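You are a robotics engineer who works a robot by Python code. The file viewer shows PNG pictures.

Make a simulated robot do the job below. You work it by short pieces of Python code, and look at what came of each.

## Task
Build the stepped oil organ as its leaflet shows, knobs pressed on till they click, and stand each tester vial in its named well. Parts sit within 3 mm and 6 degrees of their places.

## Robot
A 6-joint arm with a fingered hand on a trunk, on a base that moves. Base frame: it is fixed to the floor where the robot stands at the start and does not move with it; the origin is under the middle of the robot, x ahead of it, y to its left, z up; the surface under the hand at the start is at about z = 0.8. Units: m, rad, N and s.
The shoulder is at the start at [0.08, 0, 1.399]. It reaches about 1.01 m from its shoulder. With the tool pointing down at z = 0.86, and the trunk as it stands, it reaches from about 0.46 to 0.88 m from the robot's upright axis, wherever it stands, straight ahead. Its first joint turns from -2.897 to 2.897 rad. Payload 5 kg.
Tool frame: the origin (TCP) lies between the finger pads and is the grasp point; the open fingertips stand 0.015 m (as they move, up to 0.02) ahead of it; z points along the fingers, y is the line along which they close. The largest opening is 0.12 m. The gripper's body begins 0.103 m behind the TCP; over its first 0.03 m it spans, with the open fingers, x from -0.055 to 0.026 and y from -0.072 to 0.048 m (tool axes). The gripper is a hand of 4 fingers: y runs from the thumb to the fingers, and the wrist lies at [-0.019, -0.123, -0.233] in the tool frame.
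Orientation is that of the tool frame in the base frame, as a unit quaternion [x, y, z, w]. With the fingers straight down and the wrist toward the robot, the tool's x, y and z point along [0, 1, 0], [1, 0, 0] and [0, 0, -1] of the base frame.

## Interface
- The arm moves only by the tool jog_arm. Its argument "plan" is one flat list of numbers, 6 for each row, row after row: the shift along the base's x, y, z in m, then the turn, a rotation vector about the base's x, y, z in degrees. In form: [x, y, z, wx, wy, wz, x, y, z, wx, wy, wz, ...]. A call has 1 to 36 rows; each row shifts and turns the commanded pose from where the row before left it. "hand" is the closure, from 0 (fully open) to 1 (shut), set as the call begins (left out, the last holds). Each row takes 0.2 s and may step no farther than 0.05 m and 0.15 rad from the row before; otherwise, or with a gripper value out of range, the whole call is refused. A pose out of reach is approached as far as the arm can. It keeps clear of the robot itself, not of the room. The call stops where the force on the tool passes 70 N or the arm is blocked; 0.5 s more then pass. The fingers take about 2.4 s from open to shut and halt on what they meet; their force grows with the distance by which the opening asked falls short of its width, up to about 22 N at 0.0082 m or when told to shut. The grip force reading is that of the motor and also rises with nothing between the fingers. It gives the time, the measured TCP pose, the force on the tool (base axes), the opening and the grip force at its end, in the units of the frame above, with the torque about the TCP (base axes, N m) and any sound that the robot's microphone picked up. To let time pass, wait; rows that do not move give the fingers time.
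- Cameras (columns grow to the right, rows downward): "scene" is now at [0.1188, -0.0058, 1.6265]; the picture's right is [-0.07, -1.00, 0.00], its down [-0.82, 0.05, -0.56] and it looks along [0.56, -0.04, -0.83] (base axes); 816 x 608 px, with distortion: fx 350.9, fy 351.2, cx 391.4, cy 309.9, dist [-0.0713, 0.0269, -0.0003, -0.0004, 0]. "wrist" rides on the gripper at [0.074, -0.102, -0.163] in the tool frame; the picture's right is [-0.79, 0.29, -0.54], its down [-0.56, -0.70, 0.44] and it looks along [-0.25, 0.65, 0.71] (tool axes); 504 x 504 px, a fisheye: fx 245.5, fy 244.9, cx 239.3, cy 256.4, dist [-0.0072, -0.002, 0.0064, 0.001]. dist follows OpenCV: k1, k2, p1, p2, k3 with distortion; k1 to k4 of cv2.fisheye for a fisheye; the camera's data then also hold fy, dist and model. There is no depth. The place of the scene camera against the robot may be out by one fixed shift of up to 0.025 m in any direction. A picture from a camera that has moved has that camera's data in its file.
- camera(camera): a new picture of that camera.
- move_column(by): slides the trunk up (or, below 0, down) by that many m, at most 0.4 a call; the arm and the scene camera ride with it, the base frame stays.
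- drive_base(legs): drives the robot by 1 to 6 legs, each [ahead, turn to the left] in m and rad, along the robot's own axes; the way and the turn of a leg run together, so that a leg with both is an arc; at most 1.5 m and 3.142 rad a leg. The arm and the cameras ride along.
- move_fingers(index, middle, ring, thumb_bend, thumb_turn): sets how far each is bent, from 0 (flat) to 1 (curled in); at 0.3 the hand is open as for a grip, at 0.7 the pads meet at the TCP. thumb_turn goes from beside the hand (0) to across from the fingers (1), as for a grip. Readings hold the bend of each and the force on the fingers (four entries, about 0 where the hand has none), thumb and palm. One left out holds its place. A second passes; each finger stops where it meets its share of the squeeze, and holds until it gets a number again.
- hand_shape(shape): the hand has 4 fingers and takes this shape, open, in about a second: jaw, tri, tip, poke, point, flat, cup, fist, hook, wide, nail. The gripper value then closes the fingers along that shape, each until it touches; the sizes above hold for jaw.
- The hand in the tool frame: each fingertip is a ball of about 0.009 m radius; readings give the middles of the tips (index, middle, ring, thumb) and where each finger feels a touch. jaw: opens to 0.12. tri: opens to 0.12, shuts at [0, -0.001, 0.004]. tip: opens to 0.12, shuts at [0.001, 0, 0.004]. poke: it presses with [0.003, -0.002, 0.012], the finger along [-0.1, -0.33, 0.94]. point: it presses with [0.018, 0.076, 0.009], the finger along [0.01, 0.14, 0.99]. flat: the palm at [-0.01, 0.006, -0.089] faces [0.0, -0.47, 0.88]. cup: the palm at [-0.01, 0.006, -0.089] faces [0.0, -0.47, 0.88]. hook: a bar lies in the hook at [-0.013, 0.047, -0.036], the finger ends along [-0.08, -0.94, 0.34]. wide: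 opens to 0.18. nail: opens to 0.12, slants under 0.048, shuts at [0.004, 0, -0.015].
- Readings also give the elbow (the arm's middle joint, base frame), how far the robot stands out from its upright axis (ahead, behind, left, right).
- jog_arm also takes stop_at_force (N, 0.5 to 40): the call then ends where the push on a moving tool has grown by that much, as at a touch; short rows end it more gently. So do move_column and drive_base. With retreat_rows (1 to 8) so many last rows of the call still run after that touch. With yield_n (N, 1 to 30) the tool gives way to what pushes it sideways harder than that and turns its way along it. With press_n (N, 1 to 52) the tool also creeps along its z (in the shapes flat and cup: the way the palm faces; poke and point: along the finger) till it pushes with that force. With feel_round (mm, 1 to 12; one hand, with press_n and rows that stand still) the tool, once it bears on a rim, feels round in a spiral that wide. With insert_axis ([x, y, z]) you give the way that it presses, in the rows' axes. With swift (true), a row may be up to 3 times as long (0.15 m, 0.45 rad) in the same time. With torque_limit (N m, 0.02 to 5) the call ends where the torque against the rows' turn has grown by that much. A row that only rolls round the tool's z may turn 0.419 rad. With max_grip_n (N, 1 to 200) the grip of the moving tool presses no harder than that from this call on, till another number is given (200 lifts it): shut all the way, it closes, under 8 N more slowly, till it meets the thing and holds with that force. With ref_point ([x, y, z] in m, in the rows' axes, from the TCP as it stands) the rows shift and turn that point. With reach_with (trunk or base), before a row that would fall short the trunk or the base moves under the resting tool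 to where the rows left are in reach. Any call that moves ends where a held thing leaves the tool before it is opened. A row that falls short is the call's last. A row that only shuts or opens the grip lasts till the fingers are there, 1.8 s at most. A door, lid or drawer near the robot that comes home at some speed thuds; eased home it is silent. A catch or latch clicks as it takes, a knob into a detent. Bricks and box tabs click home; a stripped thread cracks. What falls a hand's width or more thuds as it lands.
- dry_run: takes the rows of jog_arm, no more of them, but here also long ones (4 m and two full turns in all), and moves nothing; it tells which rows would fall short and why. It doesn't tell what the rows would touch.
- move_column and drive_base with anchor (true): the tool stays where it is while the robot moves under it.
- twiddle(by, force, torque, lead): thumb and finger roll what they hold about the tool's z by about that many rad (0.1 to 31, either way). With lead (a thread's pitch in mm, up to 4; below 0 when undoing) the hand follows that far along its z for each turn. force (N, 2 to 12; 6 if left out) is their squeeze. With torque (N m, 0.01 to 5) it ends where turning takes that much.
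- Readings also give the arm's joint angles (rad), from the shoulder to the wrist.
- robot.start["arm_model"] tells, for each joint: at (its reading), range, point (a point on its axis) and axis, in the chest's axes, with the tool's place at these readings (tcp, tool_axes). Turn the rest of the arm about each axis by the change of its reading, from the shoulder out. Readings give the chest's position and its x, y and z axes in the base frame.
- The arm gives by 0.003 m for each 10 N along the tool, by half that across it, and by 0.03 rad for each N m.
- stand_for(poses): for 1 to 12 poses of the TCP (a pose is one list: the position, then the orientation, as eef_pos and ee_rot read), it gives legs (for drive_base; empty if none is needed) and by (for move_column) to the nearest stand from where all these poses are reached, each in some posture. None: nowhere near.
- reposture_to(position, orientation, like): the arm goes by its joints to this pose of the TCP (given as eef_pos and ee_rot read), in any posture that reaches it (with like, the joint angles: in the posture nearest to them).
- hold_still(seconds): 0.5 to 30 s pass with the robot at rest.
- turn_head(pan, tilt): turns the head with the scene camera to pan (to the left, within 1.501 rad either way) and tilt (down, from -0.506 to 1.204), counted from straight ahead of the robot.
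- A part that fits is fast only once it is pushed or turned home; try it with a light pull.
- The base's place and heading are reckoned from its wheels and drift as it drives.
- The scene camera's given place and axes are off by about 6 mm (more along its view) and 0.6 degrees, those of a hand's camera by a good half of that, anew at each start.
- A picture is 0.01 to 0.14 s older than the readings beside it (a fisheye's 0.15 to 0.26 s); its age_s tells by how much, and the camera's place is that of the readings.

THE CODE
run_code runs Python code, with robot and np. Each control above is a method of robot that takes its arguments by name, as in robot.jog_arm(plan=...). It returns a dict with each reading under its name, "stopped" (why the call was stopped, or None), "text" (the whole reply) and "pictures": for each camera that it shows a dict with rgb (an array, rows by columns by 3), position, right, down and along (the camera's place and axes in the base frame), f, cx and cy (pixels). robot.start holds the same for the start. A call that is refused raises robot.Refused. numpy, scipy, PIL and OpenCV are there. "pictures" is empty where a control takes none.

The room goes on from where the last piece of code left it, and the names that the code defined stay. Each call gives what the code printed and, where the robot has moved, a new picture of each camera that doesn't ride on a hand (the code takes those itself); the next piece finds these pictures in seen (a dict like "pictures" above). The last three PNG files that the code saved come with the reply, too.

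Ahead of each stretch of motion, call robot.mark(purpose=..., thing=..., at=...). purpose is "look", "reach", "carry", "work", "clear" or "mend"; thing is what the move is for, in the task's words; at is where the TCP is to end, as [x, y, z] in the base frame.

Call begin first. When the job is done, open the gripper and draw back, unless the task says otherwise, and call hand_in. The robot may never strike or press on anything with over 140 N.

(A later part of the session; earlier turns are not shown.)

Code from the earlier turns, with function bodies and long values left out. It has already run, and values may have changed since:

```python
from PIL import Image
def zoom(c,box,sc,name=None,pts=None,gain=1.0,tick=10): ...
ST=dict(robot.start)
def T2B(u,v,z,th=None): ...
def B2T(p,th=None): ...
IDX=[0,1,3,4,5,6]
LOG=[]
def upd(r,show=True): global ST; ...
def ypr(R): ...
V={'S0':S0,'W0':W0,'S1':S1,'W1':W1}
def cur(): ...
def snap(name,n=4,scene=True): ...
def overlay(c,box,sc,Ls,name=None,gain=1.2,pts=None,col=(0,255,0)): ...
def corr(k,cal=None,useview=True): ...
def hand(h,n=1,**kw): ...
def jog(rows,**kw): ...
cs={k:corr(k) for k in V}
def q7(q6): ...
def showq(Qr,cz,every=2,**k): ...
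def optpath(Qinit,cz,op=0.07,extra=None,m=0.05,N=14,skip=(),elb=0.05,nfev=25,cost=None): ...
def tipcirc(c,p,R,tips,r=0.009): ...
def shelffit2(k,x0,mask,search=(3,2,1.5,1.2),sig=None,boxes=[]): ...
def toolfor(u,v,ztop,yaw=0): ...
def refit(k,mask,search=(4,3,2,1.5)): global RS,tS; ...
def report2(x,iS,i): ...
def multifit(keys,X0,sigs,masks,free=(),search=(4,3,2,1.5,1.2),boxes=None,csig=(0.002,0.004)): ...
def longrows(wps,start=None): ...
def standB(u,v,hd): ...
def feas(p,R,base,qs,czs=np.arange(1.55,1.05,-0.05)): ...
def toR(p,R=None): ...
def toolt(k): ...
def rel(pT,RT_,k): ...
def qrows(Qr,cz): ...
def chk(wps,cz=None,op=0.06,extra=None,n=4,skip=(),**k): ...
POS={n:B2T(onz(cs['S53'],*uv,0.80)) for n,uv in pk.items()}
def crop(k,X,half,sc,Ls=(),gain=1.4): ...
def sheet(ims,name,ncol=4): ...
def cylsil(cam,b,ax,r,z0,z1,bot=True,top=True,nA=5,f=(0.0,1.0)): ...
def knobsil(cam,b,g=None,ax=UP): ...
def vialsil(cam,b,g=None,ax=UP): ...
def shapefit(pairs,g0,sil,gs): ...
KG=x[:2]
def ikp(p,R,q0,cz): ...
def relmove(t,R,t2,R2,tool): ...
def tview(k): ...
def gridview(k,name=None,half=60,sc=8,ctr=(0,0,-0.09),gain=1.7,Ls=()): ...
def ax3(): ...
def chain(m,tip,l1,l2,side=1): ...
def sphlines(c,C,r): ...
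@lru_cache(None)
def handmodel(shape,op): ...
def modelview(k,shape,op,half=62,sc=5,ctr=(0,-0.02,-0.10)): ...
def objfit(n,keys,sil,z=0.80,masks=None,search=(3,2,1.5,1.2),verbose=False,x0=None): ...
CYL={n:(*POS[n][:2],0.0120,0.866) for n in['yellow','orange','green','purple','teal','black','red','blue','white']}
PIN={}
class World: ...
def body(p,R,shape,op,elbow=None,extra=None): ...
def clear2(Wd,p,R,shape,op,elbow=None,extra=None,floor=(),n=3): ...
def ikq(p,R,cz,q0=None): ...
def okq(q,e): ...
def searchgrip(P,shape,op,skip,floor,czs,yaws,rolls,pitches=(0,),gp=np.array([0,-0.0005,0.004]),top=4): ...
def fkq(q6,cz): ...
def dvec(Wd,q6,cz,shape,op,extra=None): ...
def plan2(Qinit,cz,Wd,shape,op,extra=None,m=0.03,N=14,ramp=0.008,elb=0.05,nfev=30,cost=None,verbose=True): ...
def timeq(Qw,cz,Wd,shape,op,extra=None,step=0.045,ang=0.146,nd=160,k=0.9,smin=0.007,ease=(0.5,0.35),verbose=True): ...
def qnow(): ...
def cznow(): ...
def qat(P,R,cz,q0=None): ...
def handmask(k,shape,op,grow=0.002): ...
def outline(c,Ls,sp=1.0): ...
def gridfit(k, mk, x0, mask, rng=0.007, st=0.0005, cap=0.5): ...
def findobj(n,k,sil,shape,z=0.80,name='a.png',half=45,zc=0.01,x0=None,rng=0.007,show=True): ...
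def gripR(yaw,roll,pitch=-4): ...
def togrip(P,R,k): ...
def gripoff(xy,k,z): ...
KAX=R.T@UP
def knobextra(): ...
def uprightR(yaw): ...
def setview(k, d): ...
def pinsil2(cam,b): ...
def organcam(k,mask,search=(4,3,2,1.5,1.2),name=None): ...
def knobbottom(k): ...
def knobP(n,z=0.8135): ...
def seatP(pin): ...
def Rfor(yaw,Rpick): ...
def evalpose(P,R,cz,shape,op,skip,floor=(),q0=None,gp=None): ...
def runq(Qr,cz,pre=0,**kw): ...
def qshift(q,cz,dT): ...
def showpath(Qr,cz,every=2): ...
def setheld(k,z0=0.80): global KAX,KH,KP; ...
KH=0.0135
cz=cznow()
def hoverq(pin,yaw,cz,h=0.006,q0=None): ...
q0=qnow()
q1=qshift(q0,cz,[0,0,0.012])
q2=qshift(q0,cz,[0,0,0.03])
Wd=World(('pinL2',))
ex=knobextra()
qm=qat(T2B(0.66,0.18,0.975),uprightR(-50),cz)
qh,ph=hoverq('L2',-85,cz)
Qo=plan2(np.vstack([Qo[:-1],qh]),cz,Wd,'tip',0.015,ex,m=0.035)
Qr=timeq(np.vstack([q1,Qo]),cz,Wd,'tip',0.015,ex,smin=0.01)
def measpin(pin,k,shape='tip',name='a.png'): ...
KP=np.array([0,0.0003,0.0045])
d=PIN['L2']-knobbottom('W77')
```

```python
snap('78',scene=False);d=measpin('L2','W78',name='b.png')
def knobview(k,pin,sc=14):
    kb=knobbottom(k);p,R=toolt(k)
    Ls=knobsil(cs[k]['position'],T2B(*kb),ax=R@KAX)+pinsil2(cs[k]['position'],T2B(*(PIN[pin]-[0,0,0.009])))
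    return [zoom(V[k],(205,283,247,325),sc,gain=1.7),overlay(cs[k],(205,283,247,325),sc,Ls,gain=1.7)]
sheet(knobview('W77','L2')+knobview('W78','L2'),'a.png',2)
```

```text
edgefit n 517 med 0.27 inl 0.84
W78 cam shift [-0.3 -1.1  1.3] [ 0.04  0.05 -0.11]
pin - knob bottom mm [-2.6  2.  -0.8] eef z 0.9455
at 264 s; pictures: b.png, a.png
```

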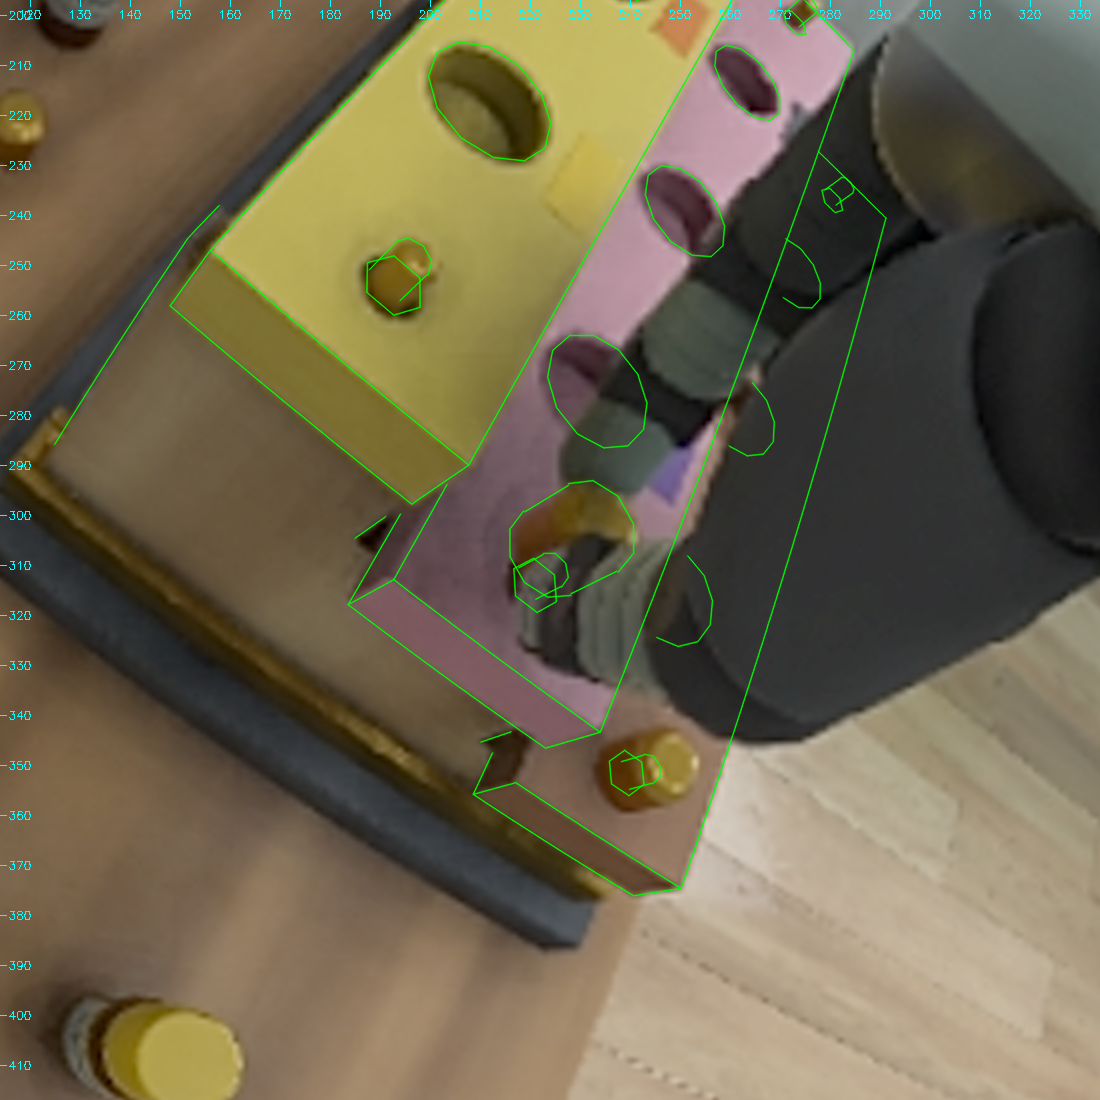

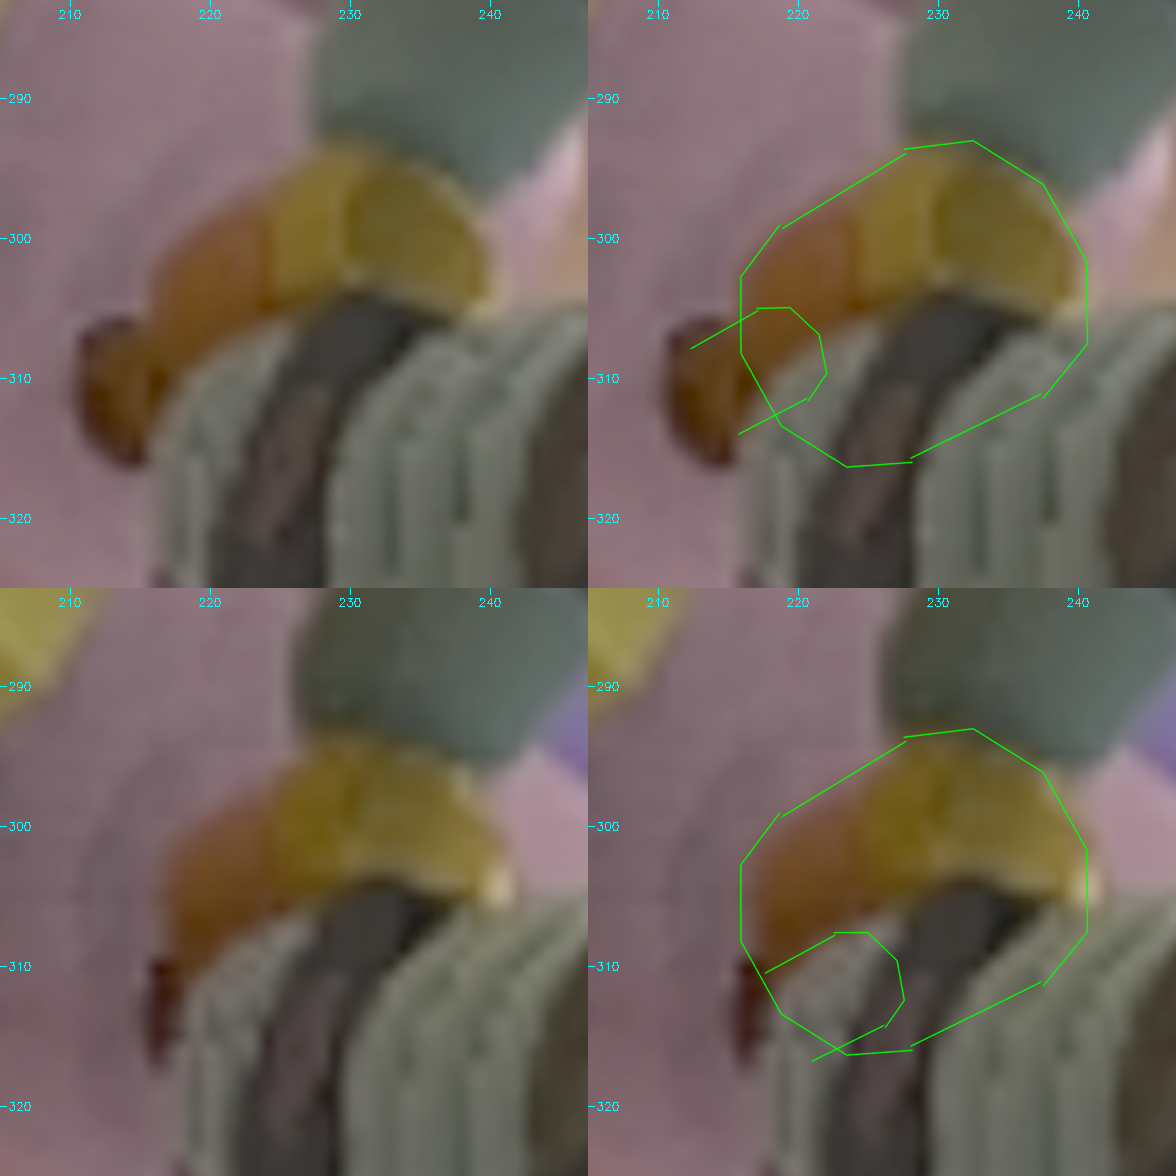

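```python
robot.mark(purpose='work',thing='brass knob',at=[round(float(x),3) for x in np.array(ST['eef_pos'])+[-0.002,0.002,-0.011]])
jog([[0,0,0.0015],[-0.0021,0.0016,0]])
snap('79',scene=False);d=measpin('L2','W79',name='b.png')
sheet(knobview('W79','L2'),'a.png',2)
```

```text
t 265.1 stop None | T [ 0.6326 -0.0678  0.9456] ypr [-84.3  -4.3  -3.3] F [0.8, 0.4, 0.1] Tq [0.0, -0.02, 0.0] w 0.0101 g 19.9 cz 1.4291 q [0.398, 0.251, 0.0, 1.806, -0.679, -1.724, 0.915]
    {'touch': [[0.002, 0.009, 0.0048], None, None, [0.0021, -0.0079, 0.0033]], "joints allow a turn about the tool's z of": [0.524, -2.443]}
   now [ 0.6311 -0.0674  0.9463] [-84.34  -4.19  -3.24] moved [-2.6  1.8  0.3] F_T [0.7 0.5 0.1] ff [20.2, 0.0, 0.1, 0.0, 20.1, 0.0]
edgefit n 524 med 0.27 inl 0.82
W79 cam shift [-1.5  0.1  1. ] [0.04 0.09 0.03]
pin - knob bottom mm [-1.1  1.1 -1.4] eef z 0.9456
at 265 s; pictures: scene, b.png, a.png
```

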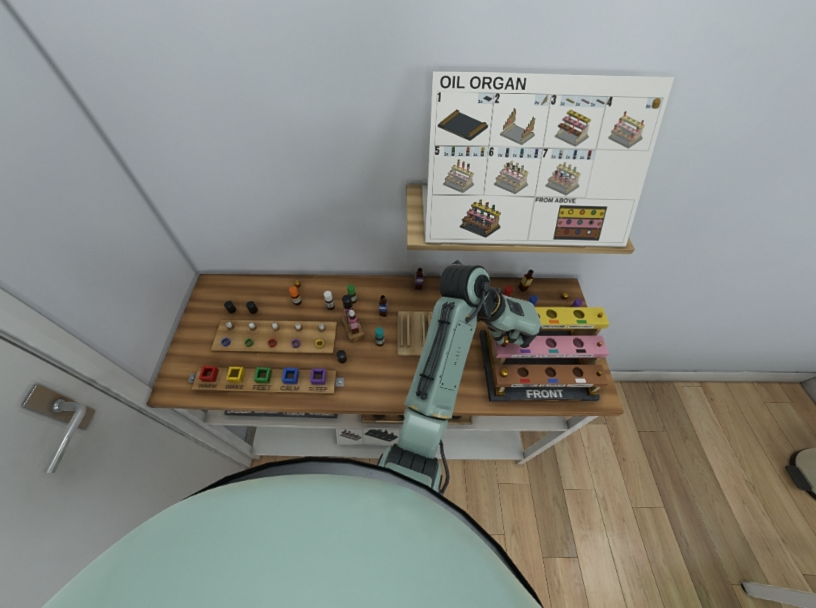

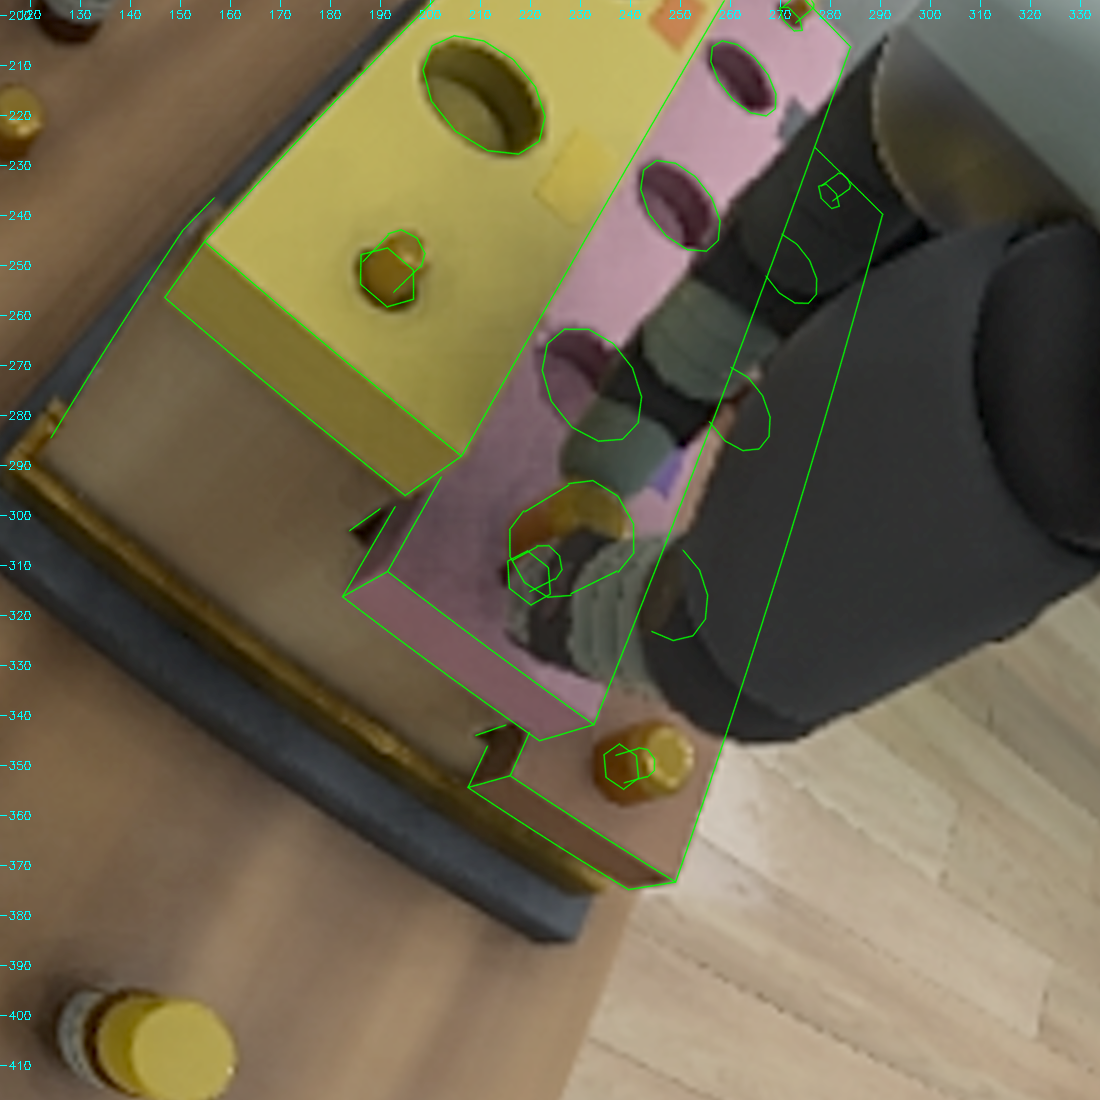

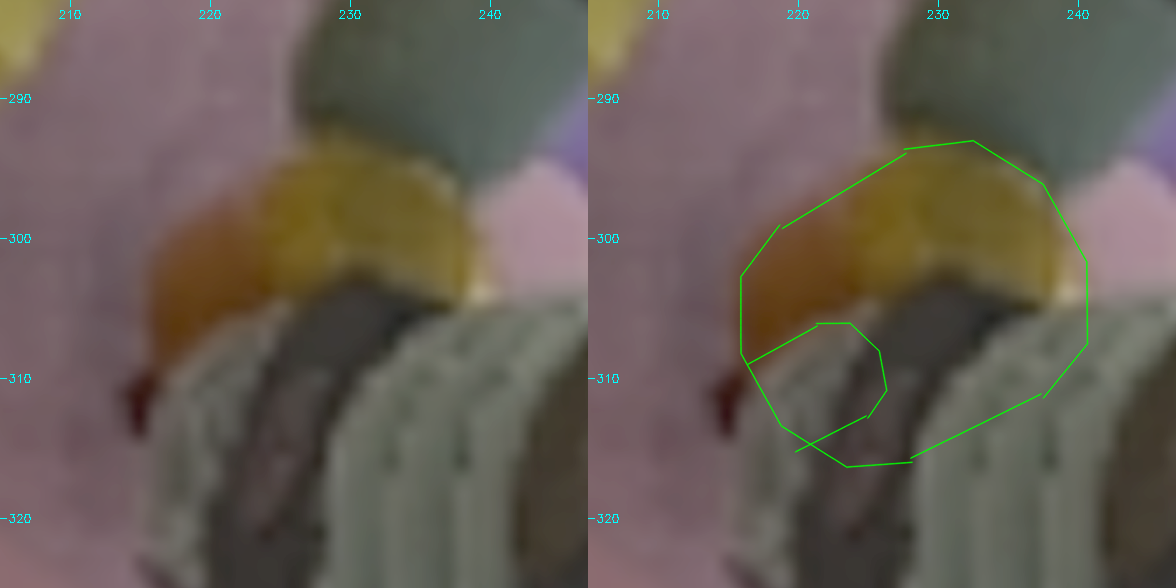

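```python
sv=(KP.copy(),KAX.copy(),KH)
KP,KAX,KH=np.array([0.001,-0.0003,0.0038]),np.array([0.1724,0.0624,-0.9831]),0.0133
measpin('L1','W72',name='c.png');measpin('L1','W73',name='c.png')
ims=knobview('W72','L1')+knobview('W73','L1')
KP,KAX,KH=sv
sheet(ims,'a.png',2)
for k in ('W72','W73','W77','W78','W79'): print(k,B2T(toolt(k)[0]).round(4),ypr(toolt(k)[1]).round(2),V[k]['st']['joint angles'])
```

```text
edgefit n 999 med 0.29 inl 0.82
W72 cam shift [-0.  0. -0.] [-0.   -0.01  0.  ]
pin - knob bottom mm [-1.1  0.7 -2.5] eef z 0.9056
edgefit n 998 med 0.29 inl 0.81
W73 cam shift [ 0.5 -1.7  1.4] [-0.   -0.18  0.07]
pin - knob bottom mm [ 0.4 -0.7  7.7] eef z 0.8953
W72 [ 0.5749 -0.0736  0.9051] [-89.94  -3.88   9.72] [0.487, -0.035, 0.0, 1.656, -0.62, -1.218, 1.318]
W73 [ 0.5733 -0.0722  0.8949] [-89.91  -3.81   9.66] [0.487, -0.035, 0.0, 1.628, -0.625, -1.197, 1.335]
W77 [ 0.633  -0.0711  0.9507] [-84.88  -4.3   -3.29] [0.398, 0.258, 0.0, 1.812, -0.679, -1.735, 0.908]
W78 [ 0.6367 -0.0738  0.9448] [-84.82  -4.28  -3.1 ] [0.4, 0.257, 0.0, 1.798, -0.677, -1.719, 0.915]
W79 [ 0.6352 -0.0729  0.9453] [-84.84  -4.22  -3.15] [0.398, 0.251, 0.0, 1.806, -0.679, -1.724, 0.915]
at 265 s; pictures: c.png, a.png
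```

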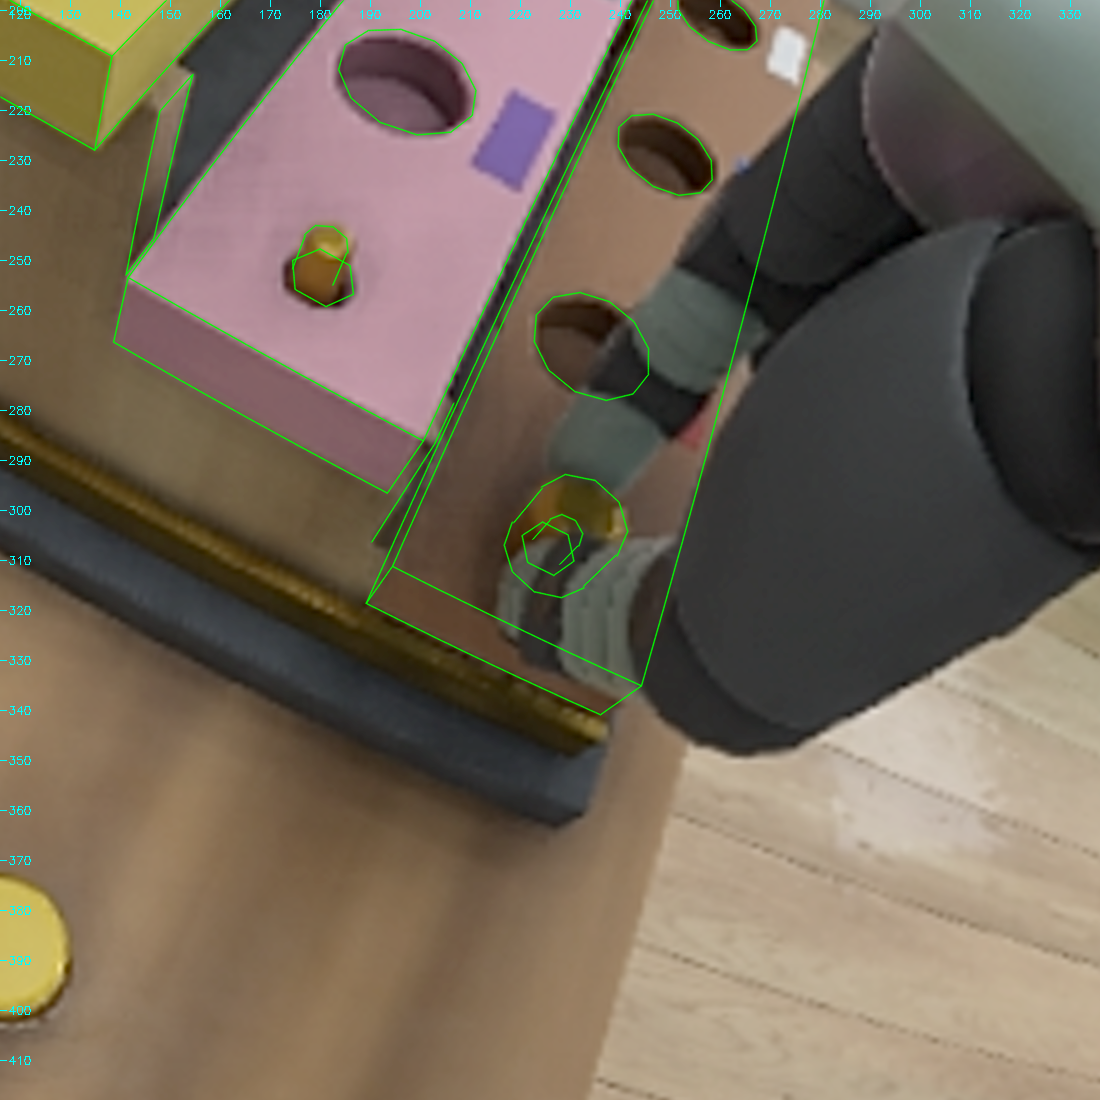

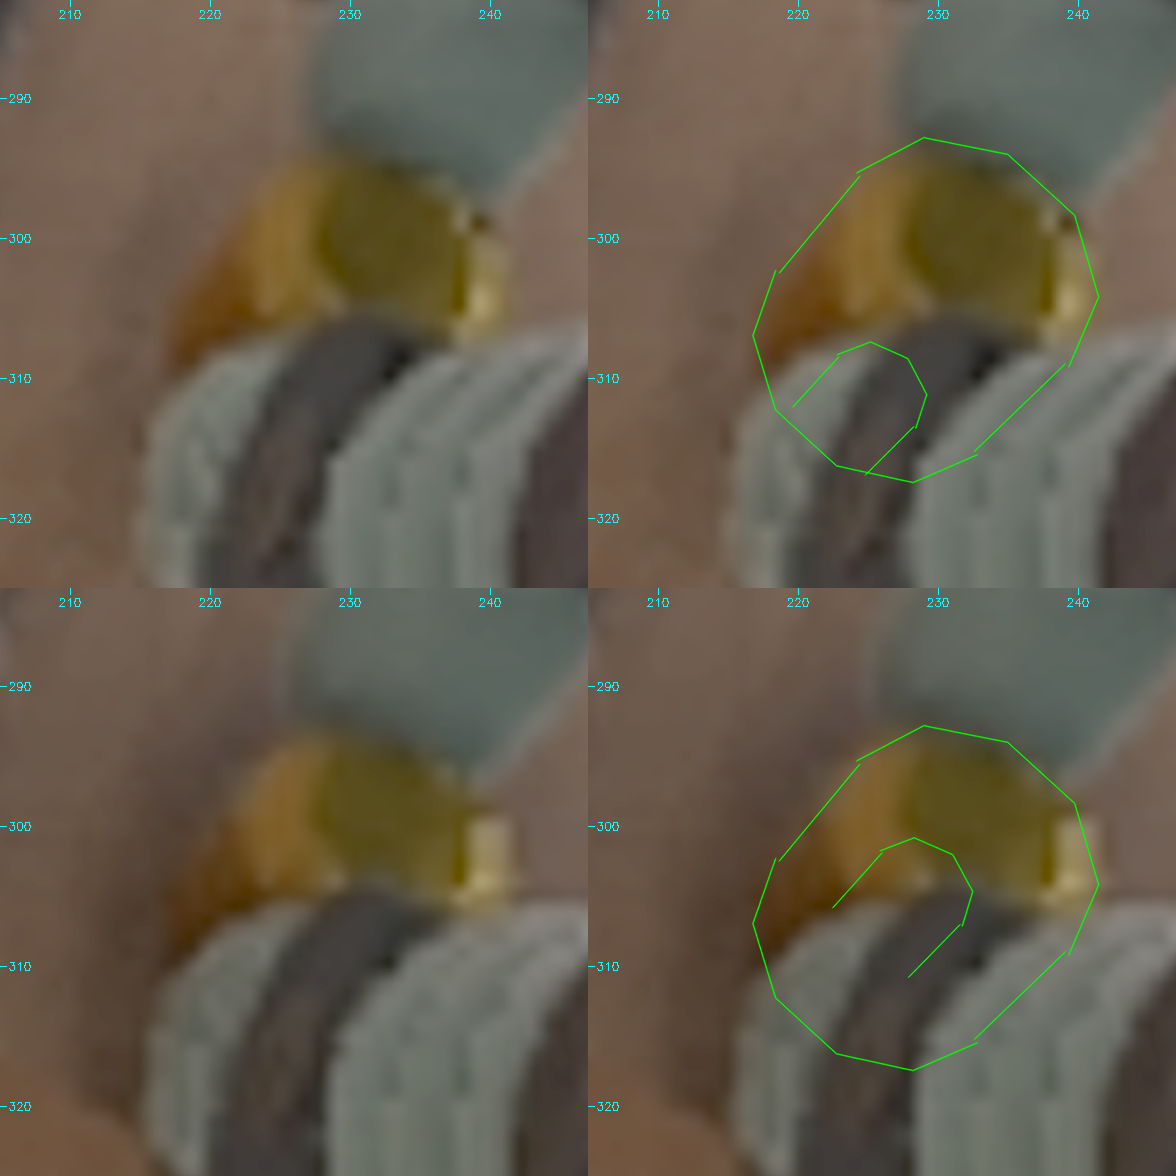

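```python
r=jog([[-0.0012,0.0013,0.0003]]+[[0,0,-0.002]]*7,stop_at_force=4)
snap('80',scene=False);d=measpin('L2','W80',name='b.png')
sheet(knobview('W80','L2'),'a.png',2)
```

```text
t 267.2 stop stopped in row 8: the force on the tool changed by as much as was asked; the commanded pose now lies on the row's line, as far along as the tool got | T [ 0.6307 -0.0667  0.9358] ypr [-84.3  -4.3  -3.3] F [0.2, -0.6, 0.8] Tq [0.0, -0.02, -0.02] w 0.01 g 19.8 cz 1.4291 q [0.396, 0.239, 0.0, 1.796, -0.677, -1.707, 0.93]
    {'touch': [[0.0017, 0.0089, 0.0056], None, None, [0.0009, -0.0078, 0.0029]], "joints allow a turn about the tool's z of": [0.524, -2.443], 'heard': 'snap', 'stopped in row 8': "the force on the tool changed by as much as was asked; the commanded pose now lies on the row's line, as far along as the tool got"}
   now [ 0.6298 -0.0662  0.9362] [-84.41  -4.16  -3.21] moved [ -1.3   1.2 -10.1] F_T [ 0.3 -0.6  0.8] ff [20.1, 0.1, 0.0, 0.1, 19.5, 0.1]
edgefit n 510 med 0.3 inl 0.81
W80 cam shift [-0.3 -0.3  0.1] [-0.01  0.13 -0.01]
pin - knob bottom mm [ 1.1 -0.5  8. ] eef z 0.9358
at 267 s; pictures: scene, b.png, a.png
```

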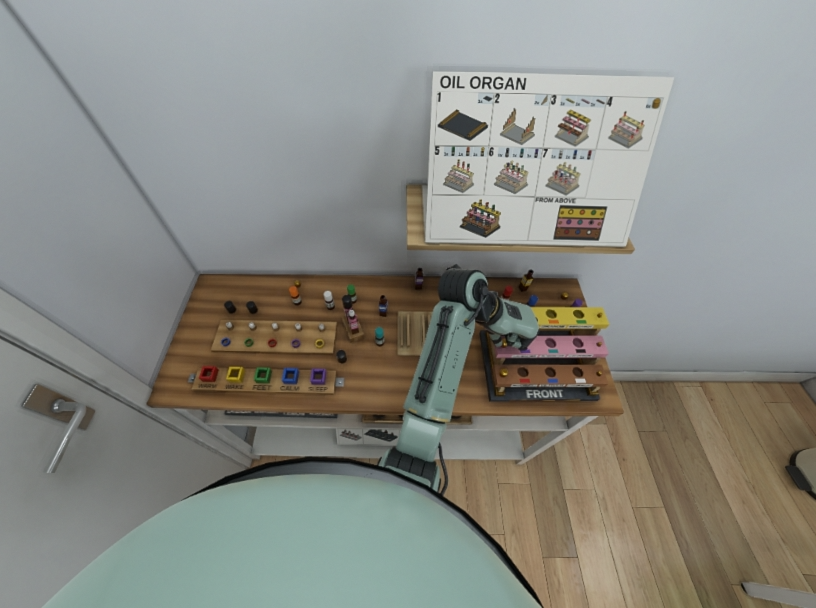

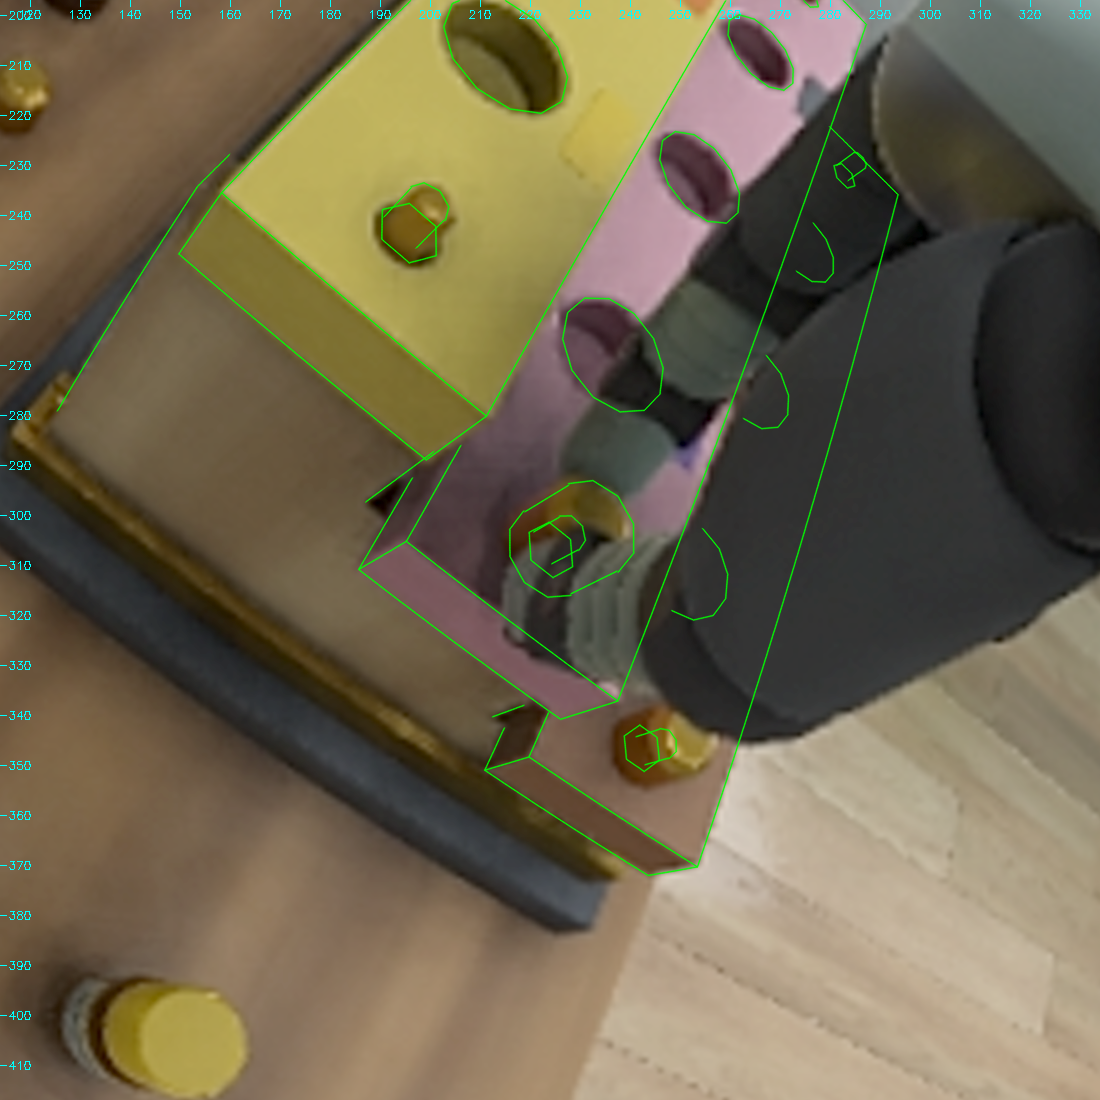

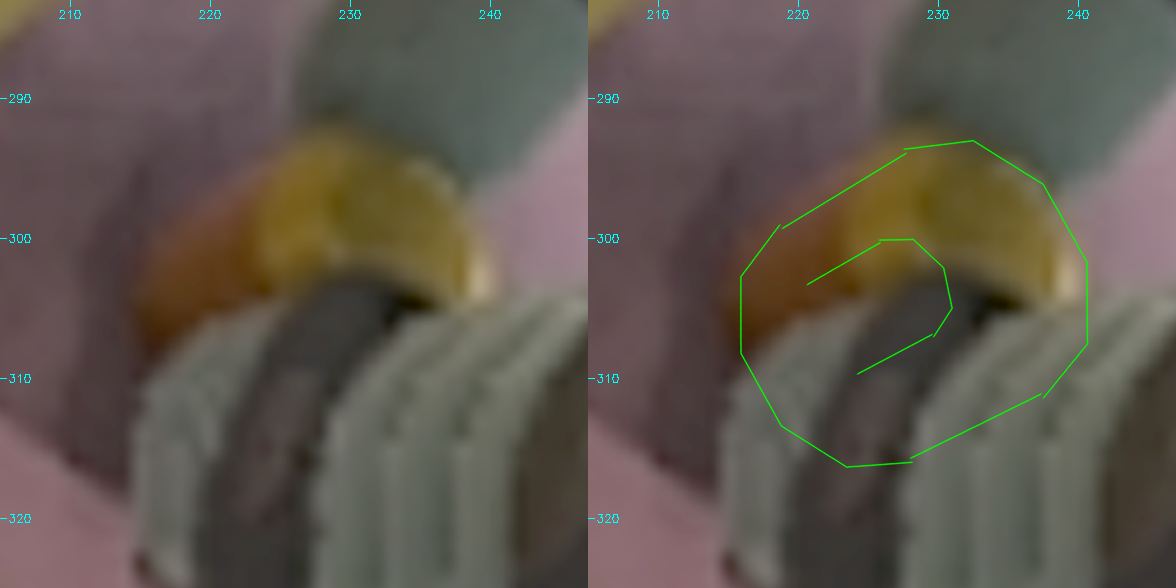

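```python
r=jog([[0,0,0.001]]*5,stop_at_force=3.5)
CYL['pinL2']=(PIN['L2'][0],PIN['L2'][1],0.009,0.917+0.017)
# seated height of the L1 knob
k='W77';ims=[]
for dz in (0,0.001,0.002):
    b=T2B(*(PIN['L1']-[0,0,0.009-dz]));ims.append(crop(k,b+[0,0,0.008],17,14,knobsil(cs[k]['position'],b),gain=1.5))
sheet(ims,'a.png',3);print(KG)
out=searchgrip(knobP('k1'),'tip',0.032,('k1',),('table',),(1.34,1.30,1.26),range(40,130,10),(-30,-20,-10,0),(-4,-14,-24,6),top=8)
```

```text
t 268.4 stop stopped in row 3: the force on the tool changed by as much as was asked; the commanded pose now lies on the row's line, as far along as the tool got | T [ 0.6312 -0.0665  0.936 ] ypr [-84.3  -4.3  -3.3] F [-0.1, -1.4, -0.6] Tq [0.02, -0.02, 0.01] w 0.0099 g 20.2 cz 1.4291 q [0.394, 0.239, 0.0, 1.796, -0.679, -1.707, 0.93]
    {'touch': [[0.0025, 0.009, 0.005], None, None, [0.0026, -0.0075, 0.0044]], "joints allow a turn about the tool's z of": [0.524, -2.443], 'stopped in row 3': "the force on the tool changed by as much as was asked; the commanded pose now lies on the row's line, as far along as the tool got"}
   now [ 0.6303 -0.066   0.9365] [-84.44  -4.18  -3.21] moved [0.4 0.3 0.2] F_T [ 0.2 -1.4 -0.6] ff [19.2, 0.1, 0.1, 0.0, 18.7, 0.0]
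[0.0087 0.0144]
   yaw 110 roll -20 pitch 6 [(1.26, 21)] orange 21(7) table 24(3) wall 24(50)
   yaw 100 roll -20 pitch 6 [(1.3, 17), (1.26, 17)] wall 17(22) table 24(3) orange 26(33)
   yaw 100 roll -20 pitch -4 [(1.3, 16), (1.26, 16)] wall 16(22) pk1 20(51) orange 24(7)
   yaw 100 roll -30 pitch 6 [(1.34, 15), (1.3, 15), (1.26, 15)] orange 15(33) table 21(3) pk1 24(51)
   yaw 90 roll -30 pitch -14 [(1.34, 11), (1.3, 11), (1.26, 11)] pk1 11(55) orange 16(35) wall 20(22)
   yaw 90 roll -30 pitch -4 [(1.34, 11), (1.3, 11), (1.26, 11)] orange 11(33) wall 20(22) pk1 28(51)
   yaw 90 roll -20 pitch 6 [(1.34, 10), (1.3, 10), (1.26, 10)] wall 10(22) orange 19(32) table 24(3)
   yaw 90 roll -20 pitch -4 [(1.34, 10), (1.3, 10), (1.26, 10)] wall 10(22) orange 23(33) pk1 29(51)
at 268 s; pictures: scene, a.png
```

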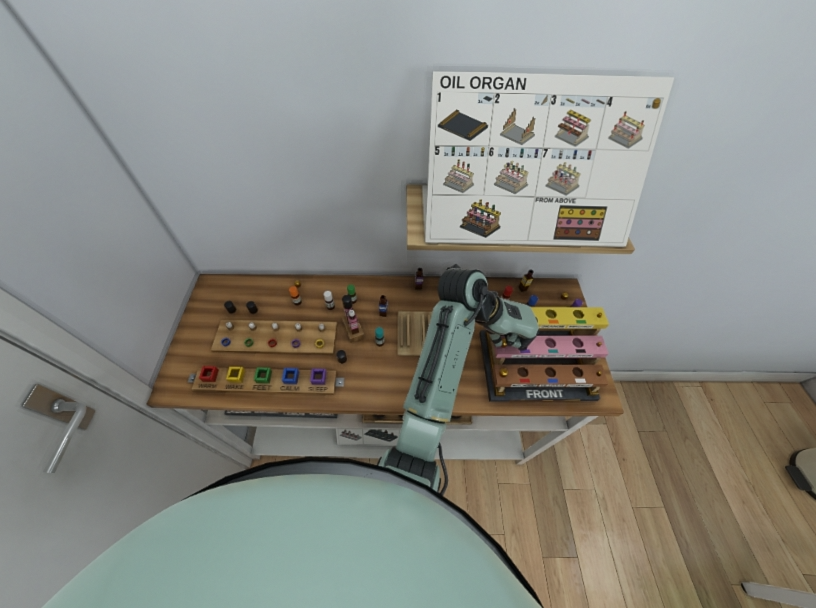

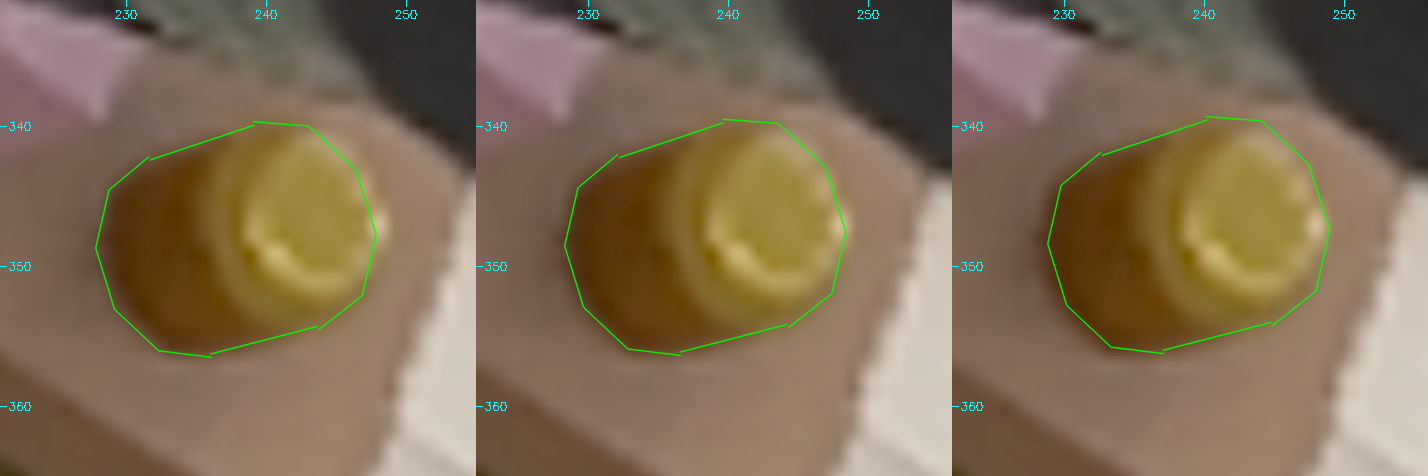

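```python
cz=cznow();cz2=1.30
for yaw,roll,pitch in ((100,-20,0),(103,-20,0),(105,-20,0),(105,-17,0),(100,-23,0)):
    a=evalpose(knobP('k1',0.814),gripR(yaw,roll,pitch),cz2,'tip',0.033,('k1',),('table',));print(yaw,roll,pitch,a and (a[1],a[2].round(2)))
Rp=gripR(103,-20,0);qh=qat(knobP('k1')+[0,0,0.06],Rp,cz2)
q0=qnow();q1=qshift(q0,cz,[-0.003,0,0.022])
Wd=World(())
Qo=plan2([q1,qshift(q0,cz,[-0.02,0.04,0.05]),qat(T2B(0.70,0.25,1.0),gripR(0,-5,0),cz),qh],cz,Wd,'tip',0.033,m=0.04)
Qr=timeq(np.vstack([q0,Qo]),cz,Wd,'tip',0.033,smin=0.01);showpath(Qr,cz)
for c_ in np.linspace(cz,cz2,4):
    p,R,el=fkq(qh,c_);print(clear2(Wd,p,R,'tip',0.033,el))
```

```text
100 -20 0 ('wall 16(22) orange 27(35) table 29(3)', array([-0.14,  0.99,  0.  ,  0.51,  0.68, -1.21, -1.8 ]))
103 -20 0 ('wall 18(22) orange 25(7) table 29(3)', array([-0.13,  1.06,  0.  ,  0.36,  0.71, -1.19, -1.9 ]))
105 -20 0 None
105 -17 0 None
100 -23 0 ('wall 19(22) pk1 23(51) orange 24(35)', array([-0.14,  0.91,  0.  ,  0.65,  0.68, -1.22, -1.79]))
opt 1.5s 0.63
rows 31 len 0.68 pinL2 5@0%(0) shP 7@0%(0) shY 16@0%(3) wall 18@100%(22) wshelf 19@1%(51) chL3 24@0%(0) q6 -1.9 q4 0.68
   [ 0.632 -0.069  0.937] [-85.  -4.  -3.] [ 0.39  0.24  1.8  -0.68 -1.71  0.93]
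   [ 0.63  -0.07   0.951] [-85.  -4.  -3.] [ 0.4   0.25  1.83 -0.68 -1.74  0.91]
   [ 0.628 -0.053  0.97 ] [-81.  -4.  -4.] [ 0.37  0.25  1.9  -0.68 -1.78  0.82]
   [ 0.635 -0.013  0.976] [-73.  -2.  -6.] [ 0.3   0.23  1.95 -0.65 -1.81  0.73]
   [0.642 0.041 0.983] [-60.   0.  -9.] [ 0.22  0.22  2.01 -0.6  -1.84  0.57]
   [0.647 0.095 0.983] [-43.   5. -12.] [ 0.13  0.22  2.03 -0.53 -1.87  0.38]
   [0.653 0.143 0.983] [-27.   9. -14.] [ 0.06  0.24  2.03 -0.45 -1.89  0.2 ]
   [0.662 0.186 0.981] [-10.  14. -15.] [-0.    0.26  2.   -0.36 -1.9   0.02]
   [0.676 0.226 0.981] [  7.  18. -15.] [-0.05  0.31  1.94 -0.26 -1.9  -0.16]
   [0.695 0.262 0.984] [ 23.  21. -13.] [-0.09  0.37  1.86 -0.16 -1.9  -0.35]
   [0.719 0.298 0.989] [ 39.  22. -11.] [-0.11  0.44  1.76 -0.05 -1.88 -0.55]
   [0.746 0.333 0.992] [55. 22. -9.] [-0.13  0.53  1.63  0.07 -1.86 -0.75]
   [0.777 0.369 0.994] [71. 19. -8.] [-0.14  0.62  1.47  0.2  -1.81 -0.97]
   [0.813 0.409 0.996] [86. 14. -8.] [-0.14  0.73  1.25  0.35 -1.72 -1.21]
   [0.857 0.455 1.   ] [ 98.   7. -12.] [-0.14  0.86  0.97  0.51 -1.57 -1.49]
   [0.895 0.489 1.006] [103.   1. -19.] [-0.14  0.98  0.71  0.65 -1.41 -1.71]
(np.float64(0.01785814822745253), 'wall 18(22) orange 138(0) wshelf 142(59)')
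(np.float64(0.01785814822745253), 'wall 18(22) orange 100(0) wshelf 124(59)')
(np.float64(0.01785814822745253), 'wall 18(22) orange 66(0) k1 91(0)')
(np.float64(0.01785814822745253), 'wall 18(22) orange 48(1) k1 49(0)')
at 268 s; pictures: none, as the robot has not moved
```

```python
Rp=gripR(100,-23,-1);qh=qat(knobP('k1')+[-0.002,0,0.06],Rp,cz2)
Qo=plan2(np.vstack([Qo[:-1],qh]),cz,Wd,'tip',0.033,m=0.04)
Qr=timeq(np.vstack([q0,Qo]),cz,Wd,'tip',0.033,smin=0.01)
robot.mark(purpose='clear',thing='brass knob',at=list(ST['eef_pos']))
hand(0.72,1)
if ST['gripper_width']>0.028:
    robot.mark(purpose='reach',thing='brass knob',at=list(toR(knobP('k1')).round(3)))
    if runq(Qr,cz):
        upd(robot.move_column(by=round(cz2-cznow(),3)))
        p,R=cur();LOG[-1]['camtool']=(p,R)
        snap('81');cs['W81']=corr('W81')
        xy=findobj('k1','W81',knobsil,'tip',rng=0.009)
        gripoff(xy,'W81',0.8135)
        Image.fromarray(V['W81']['rgb']).resize((1008,1008),Image.BICUBIC).save('b.png')
```

```text
opt 2.0s 0.587
rows 30 len 0.68 pinL2 5@0%(0) shP 7@0%(0) shY 16@0%(3) wshelf 19@1%(51) wall 21@100%(22) chL3 24@0%(0) q6 -1.91 q4 0.86
t 270.1 stop None | T [ 0.6307 -0.0662  0.9362] ypr [-84.3  -4.3  -3.3] F [-0.3, 0.0, -0.1] Tq [-0.02, -0.04, -0.01] w 0.0331 g 0.1 cz 1.4291 q [0.394, 0.239, 0.0, 1.796, -0.679, -1.707, 0.93]
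    {'mean force': [0.37, -0.23, -0.3], "joints allow a turn about the tool's z of": [0.524, -2.443]}
   now [ 0.6298 -0.0658  0.9366] [-84.42  -4.18  -3.21] ff [0.0, 0.1, 0.0, 0.0, 0.1, 0.1] tips [[-0.0002, 0.0259, 0.0052], [-0.0121, -0.0028, -0.0578], [-0.0327, -0.0083, -0.0661], [-0.0005, -0.0269, 0.0042]] bend [0.58, 0.94, 0.95, 0.59, 1.0]
t 276.5 stop None | T [0.8938 0.497  1.0073] ypr [ 99.9  -0.8 -22.8] F [1.2, 0.3, 0.8] Tq [0.03, 0.02, 0.0] w 0.0331 g 0.0 cz 1.4291 q [-0.136, 0.895, 0.0, 0.853, 0.654, -1.37, -1.67]
    {"joints allow a turn about the tool's z of": [3.316, -0.349]}
t 278.6 stop None | T [0.8933 0.4979 0.8798] ypr [ 99.9  -0.7 -23. ] F [0.7, -0.6, 0.2] Tq [0.04, 0.01, 0.02] w 0.0331 g 0.1 cz 1.2991 q [-0.136, 0.894, 0.0, 0.862, 0.654, -1.374, -1.667]
k1 [0.8996 0.4936] grid [0.9   0.494] score 0.37 vis 1.00 was [0.9015 0.492 ] tool [0.8974 0.493  0.8799]
offset table mm [  0.8   1.1 -62.1] tool [23.5  0.2 57.5] eef z 0.8798
at 279 s; pictures: scene, a.png, b.png
```

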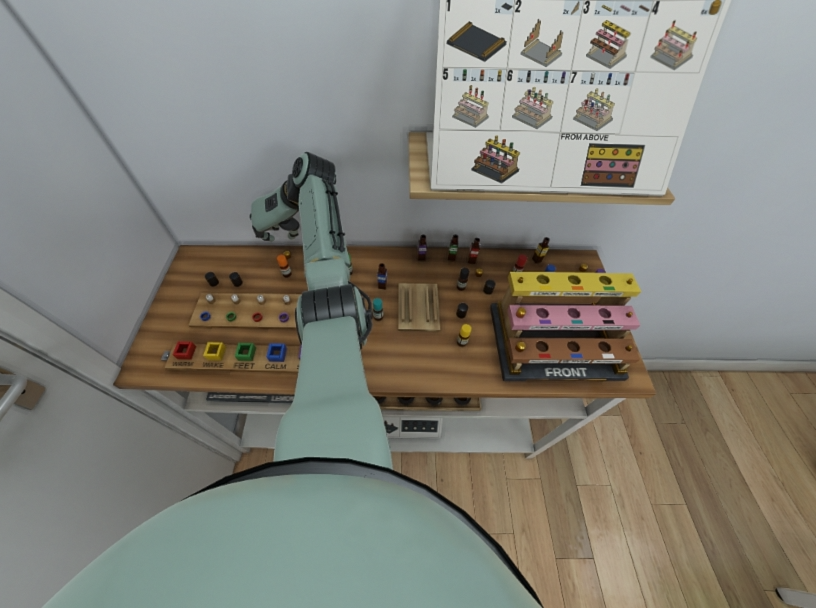

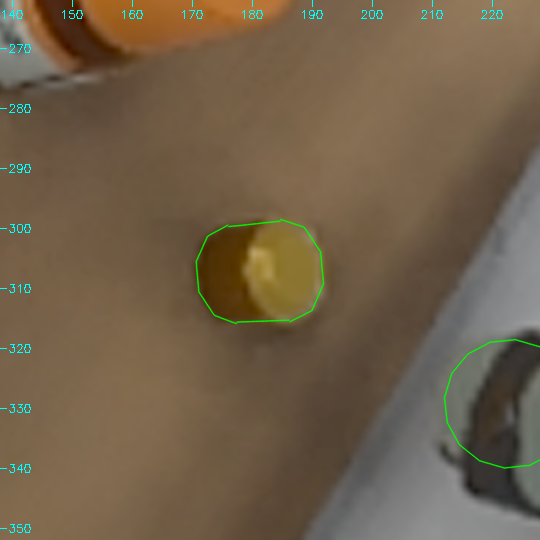

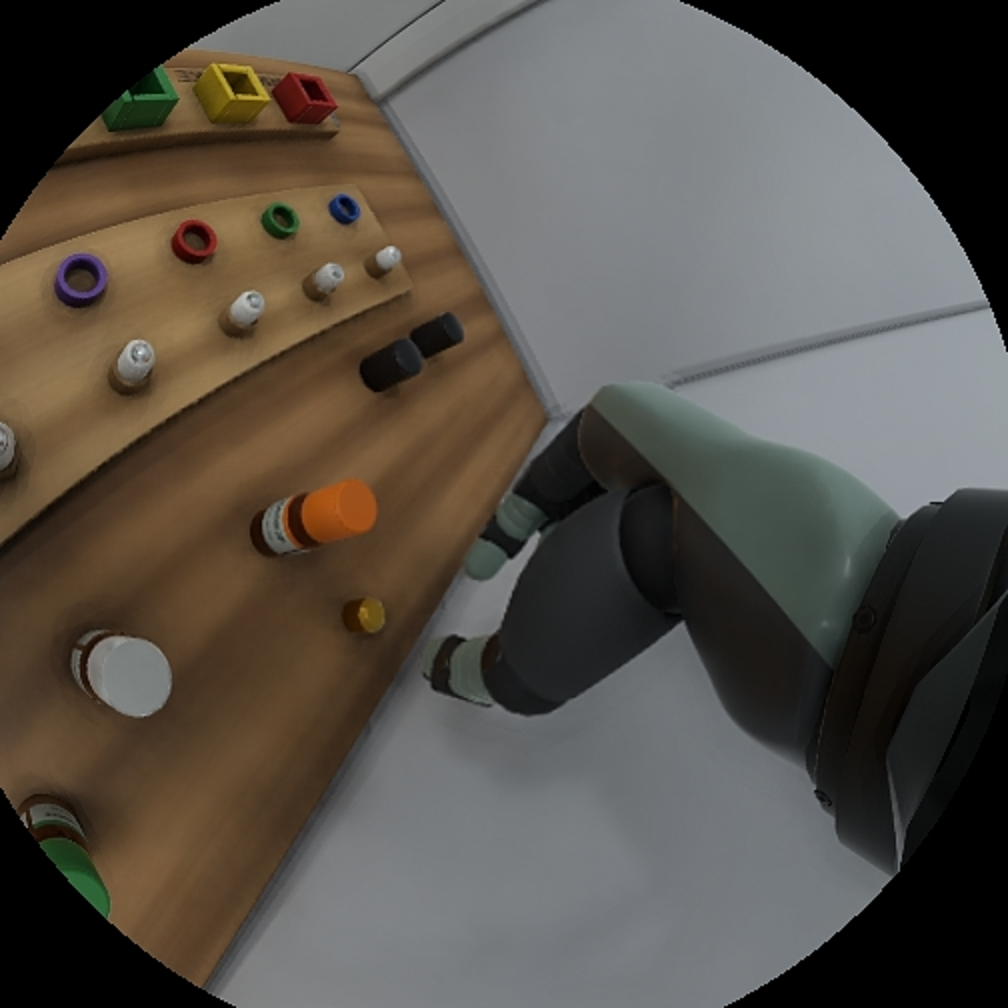

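```python
def descend(dxy,zt,guard=0.009):
    H=ST['eef_pos'][2]-zt-guard;w=np.array([0.22,0.38,0.28,0.12]);d=np.r_[dxy,0]
    jog([d*f+[0,0,-H*a] for f,a in zip((0.5,0.5,0,0),w)])
    if not ST['stopped']:
        dz=zt-(ST['eef_pos'][2]+cur()[0][2])/2;jog([[0,0,dz/3]]*3,stop_at_force=2)
descend([0.0006,0.0008],0.8178)
snap('82');cs['W82']=corr('W82')
xy=findobj('k1','W82',knobsil,'tip',x0=xy,rng=0.005);d=gripoff(xy,'W82',0.8135)
```

```text
t 279.7 stop None | T [0.8922 0.4997 0.8236] ypr [ 99.9  -0.7 -23. ] F [1.2, -1.0, 0.5] Tq [-0.02, -0.02, -0.01] w 0.0331 g 0.0 cz 1.2991 q [-0.138, 0.895, 0.0, 0.7, 0.681, -1.246, -1.768]
    {"joints allow a turn about the tool's z of": [3.142, -0.175]}
   now [0.8917 0.4994 0.8233] [ 99.92  -0.85 -22.87] moved [ -0.5   1.5 -56.8] F_T [ 1.4 -0.8  0.5] ff [0.0, 0.0, 0.1, 0.0, 0.1, 0.1]
t 280.6 stop None | T [0.8928 0.4968 0.8191] ypr [ 99.9  -0.7 -22.8] F [0.2, -0.4, 0.1] Tq [0.0, 0.0, 0.0] w 0.0331 g 0.1 cz 1.2991 q [-0.136, 0.897, 0.0, 0.682, 0.684, -1.236, -1.778]
    {"joints allow a turn about the tool's z of": [2.967, -0.175]}
   now [0.8918 0.4981 0.8194] [ 99.96  -0.76 -22.99] moved [ 0.1 -1.4 -3.9] F_T [ 0.3 -0.4  0.1] ff [0.1, 0.0, 0.1, 0.0, 0.1, 0.0]
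k1 [0.8987 0.4914] grid [0.8991 0.4916] score 0.36 vis 1.00 was [0.8996 0.4936] tool [0.897  0.4931 0.8192]
offset table mm [ 0.3 -1.4 -1.4] tool [ 0.5 -1.4  1.3] eef z 0.8191
at 281 s; pictures: scene, a.png
```

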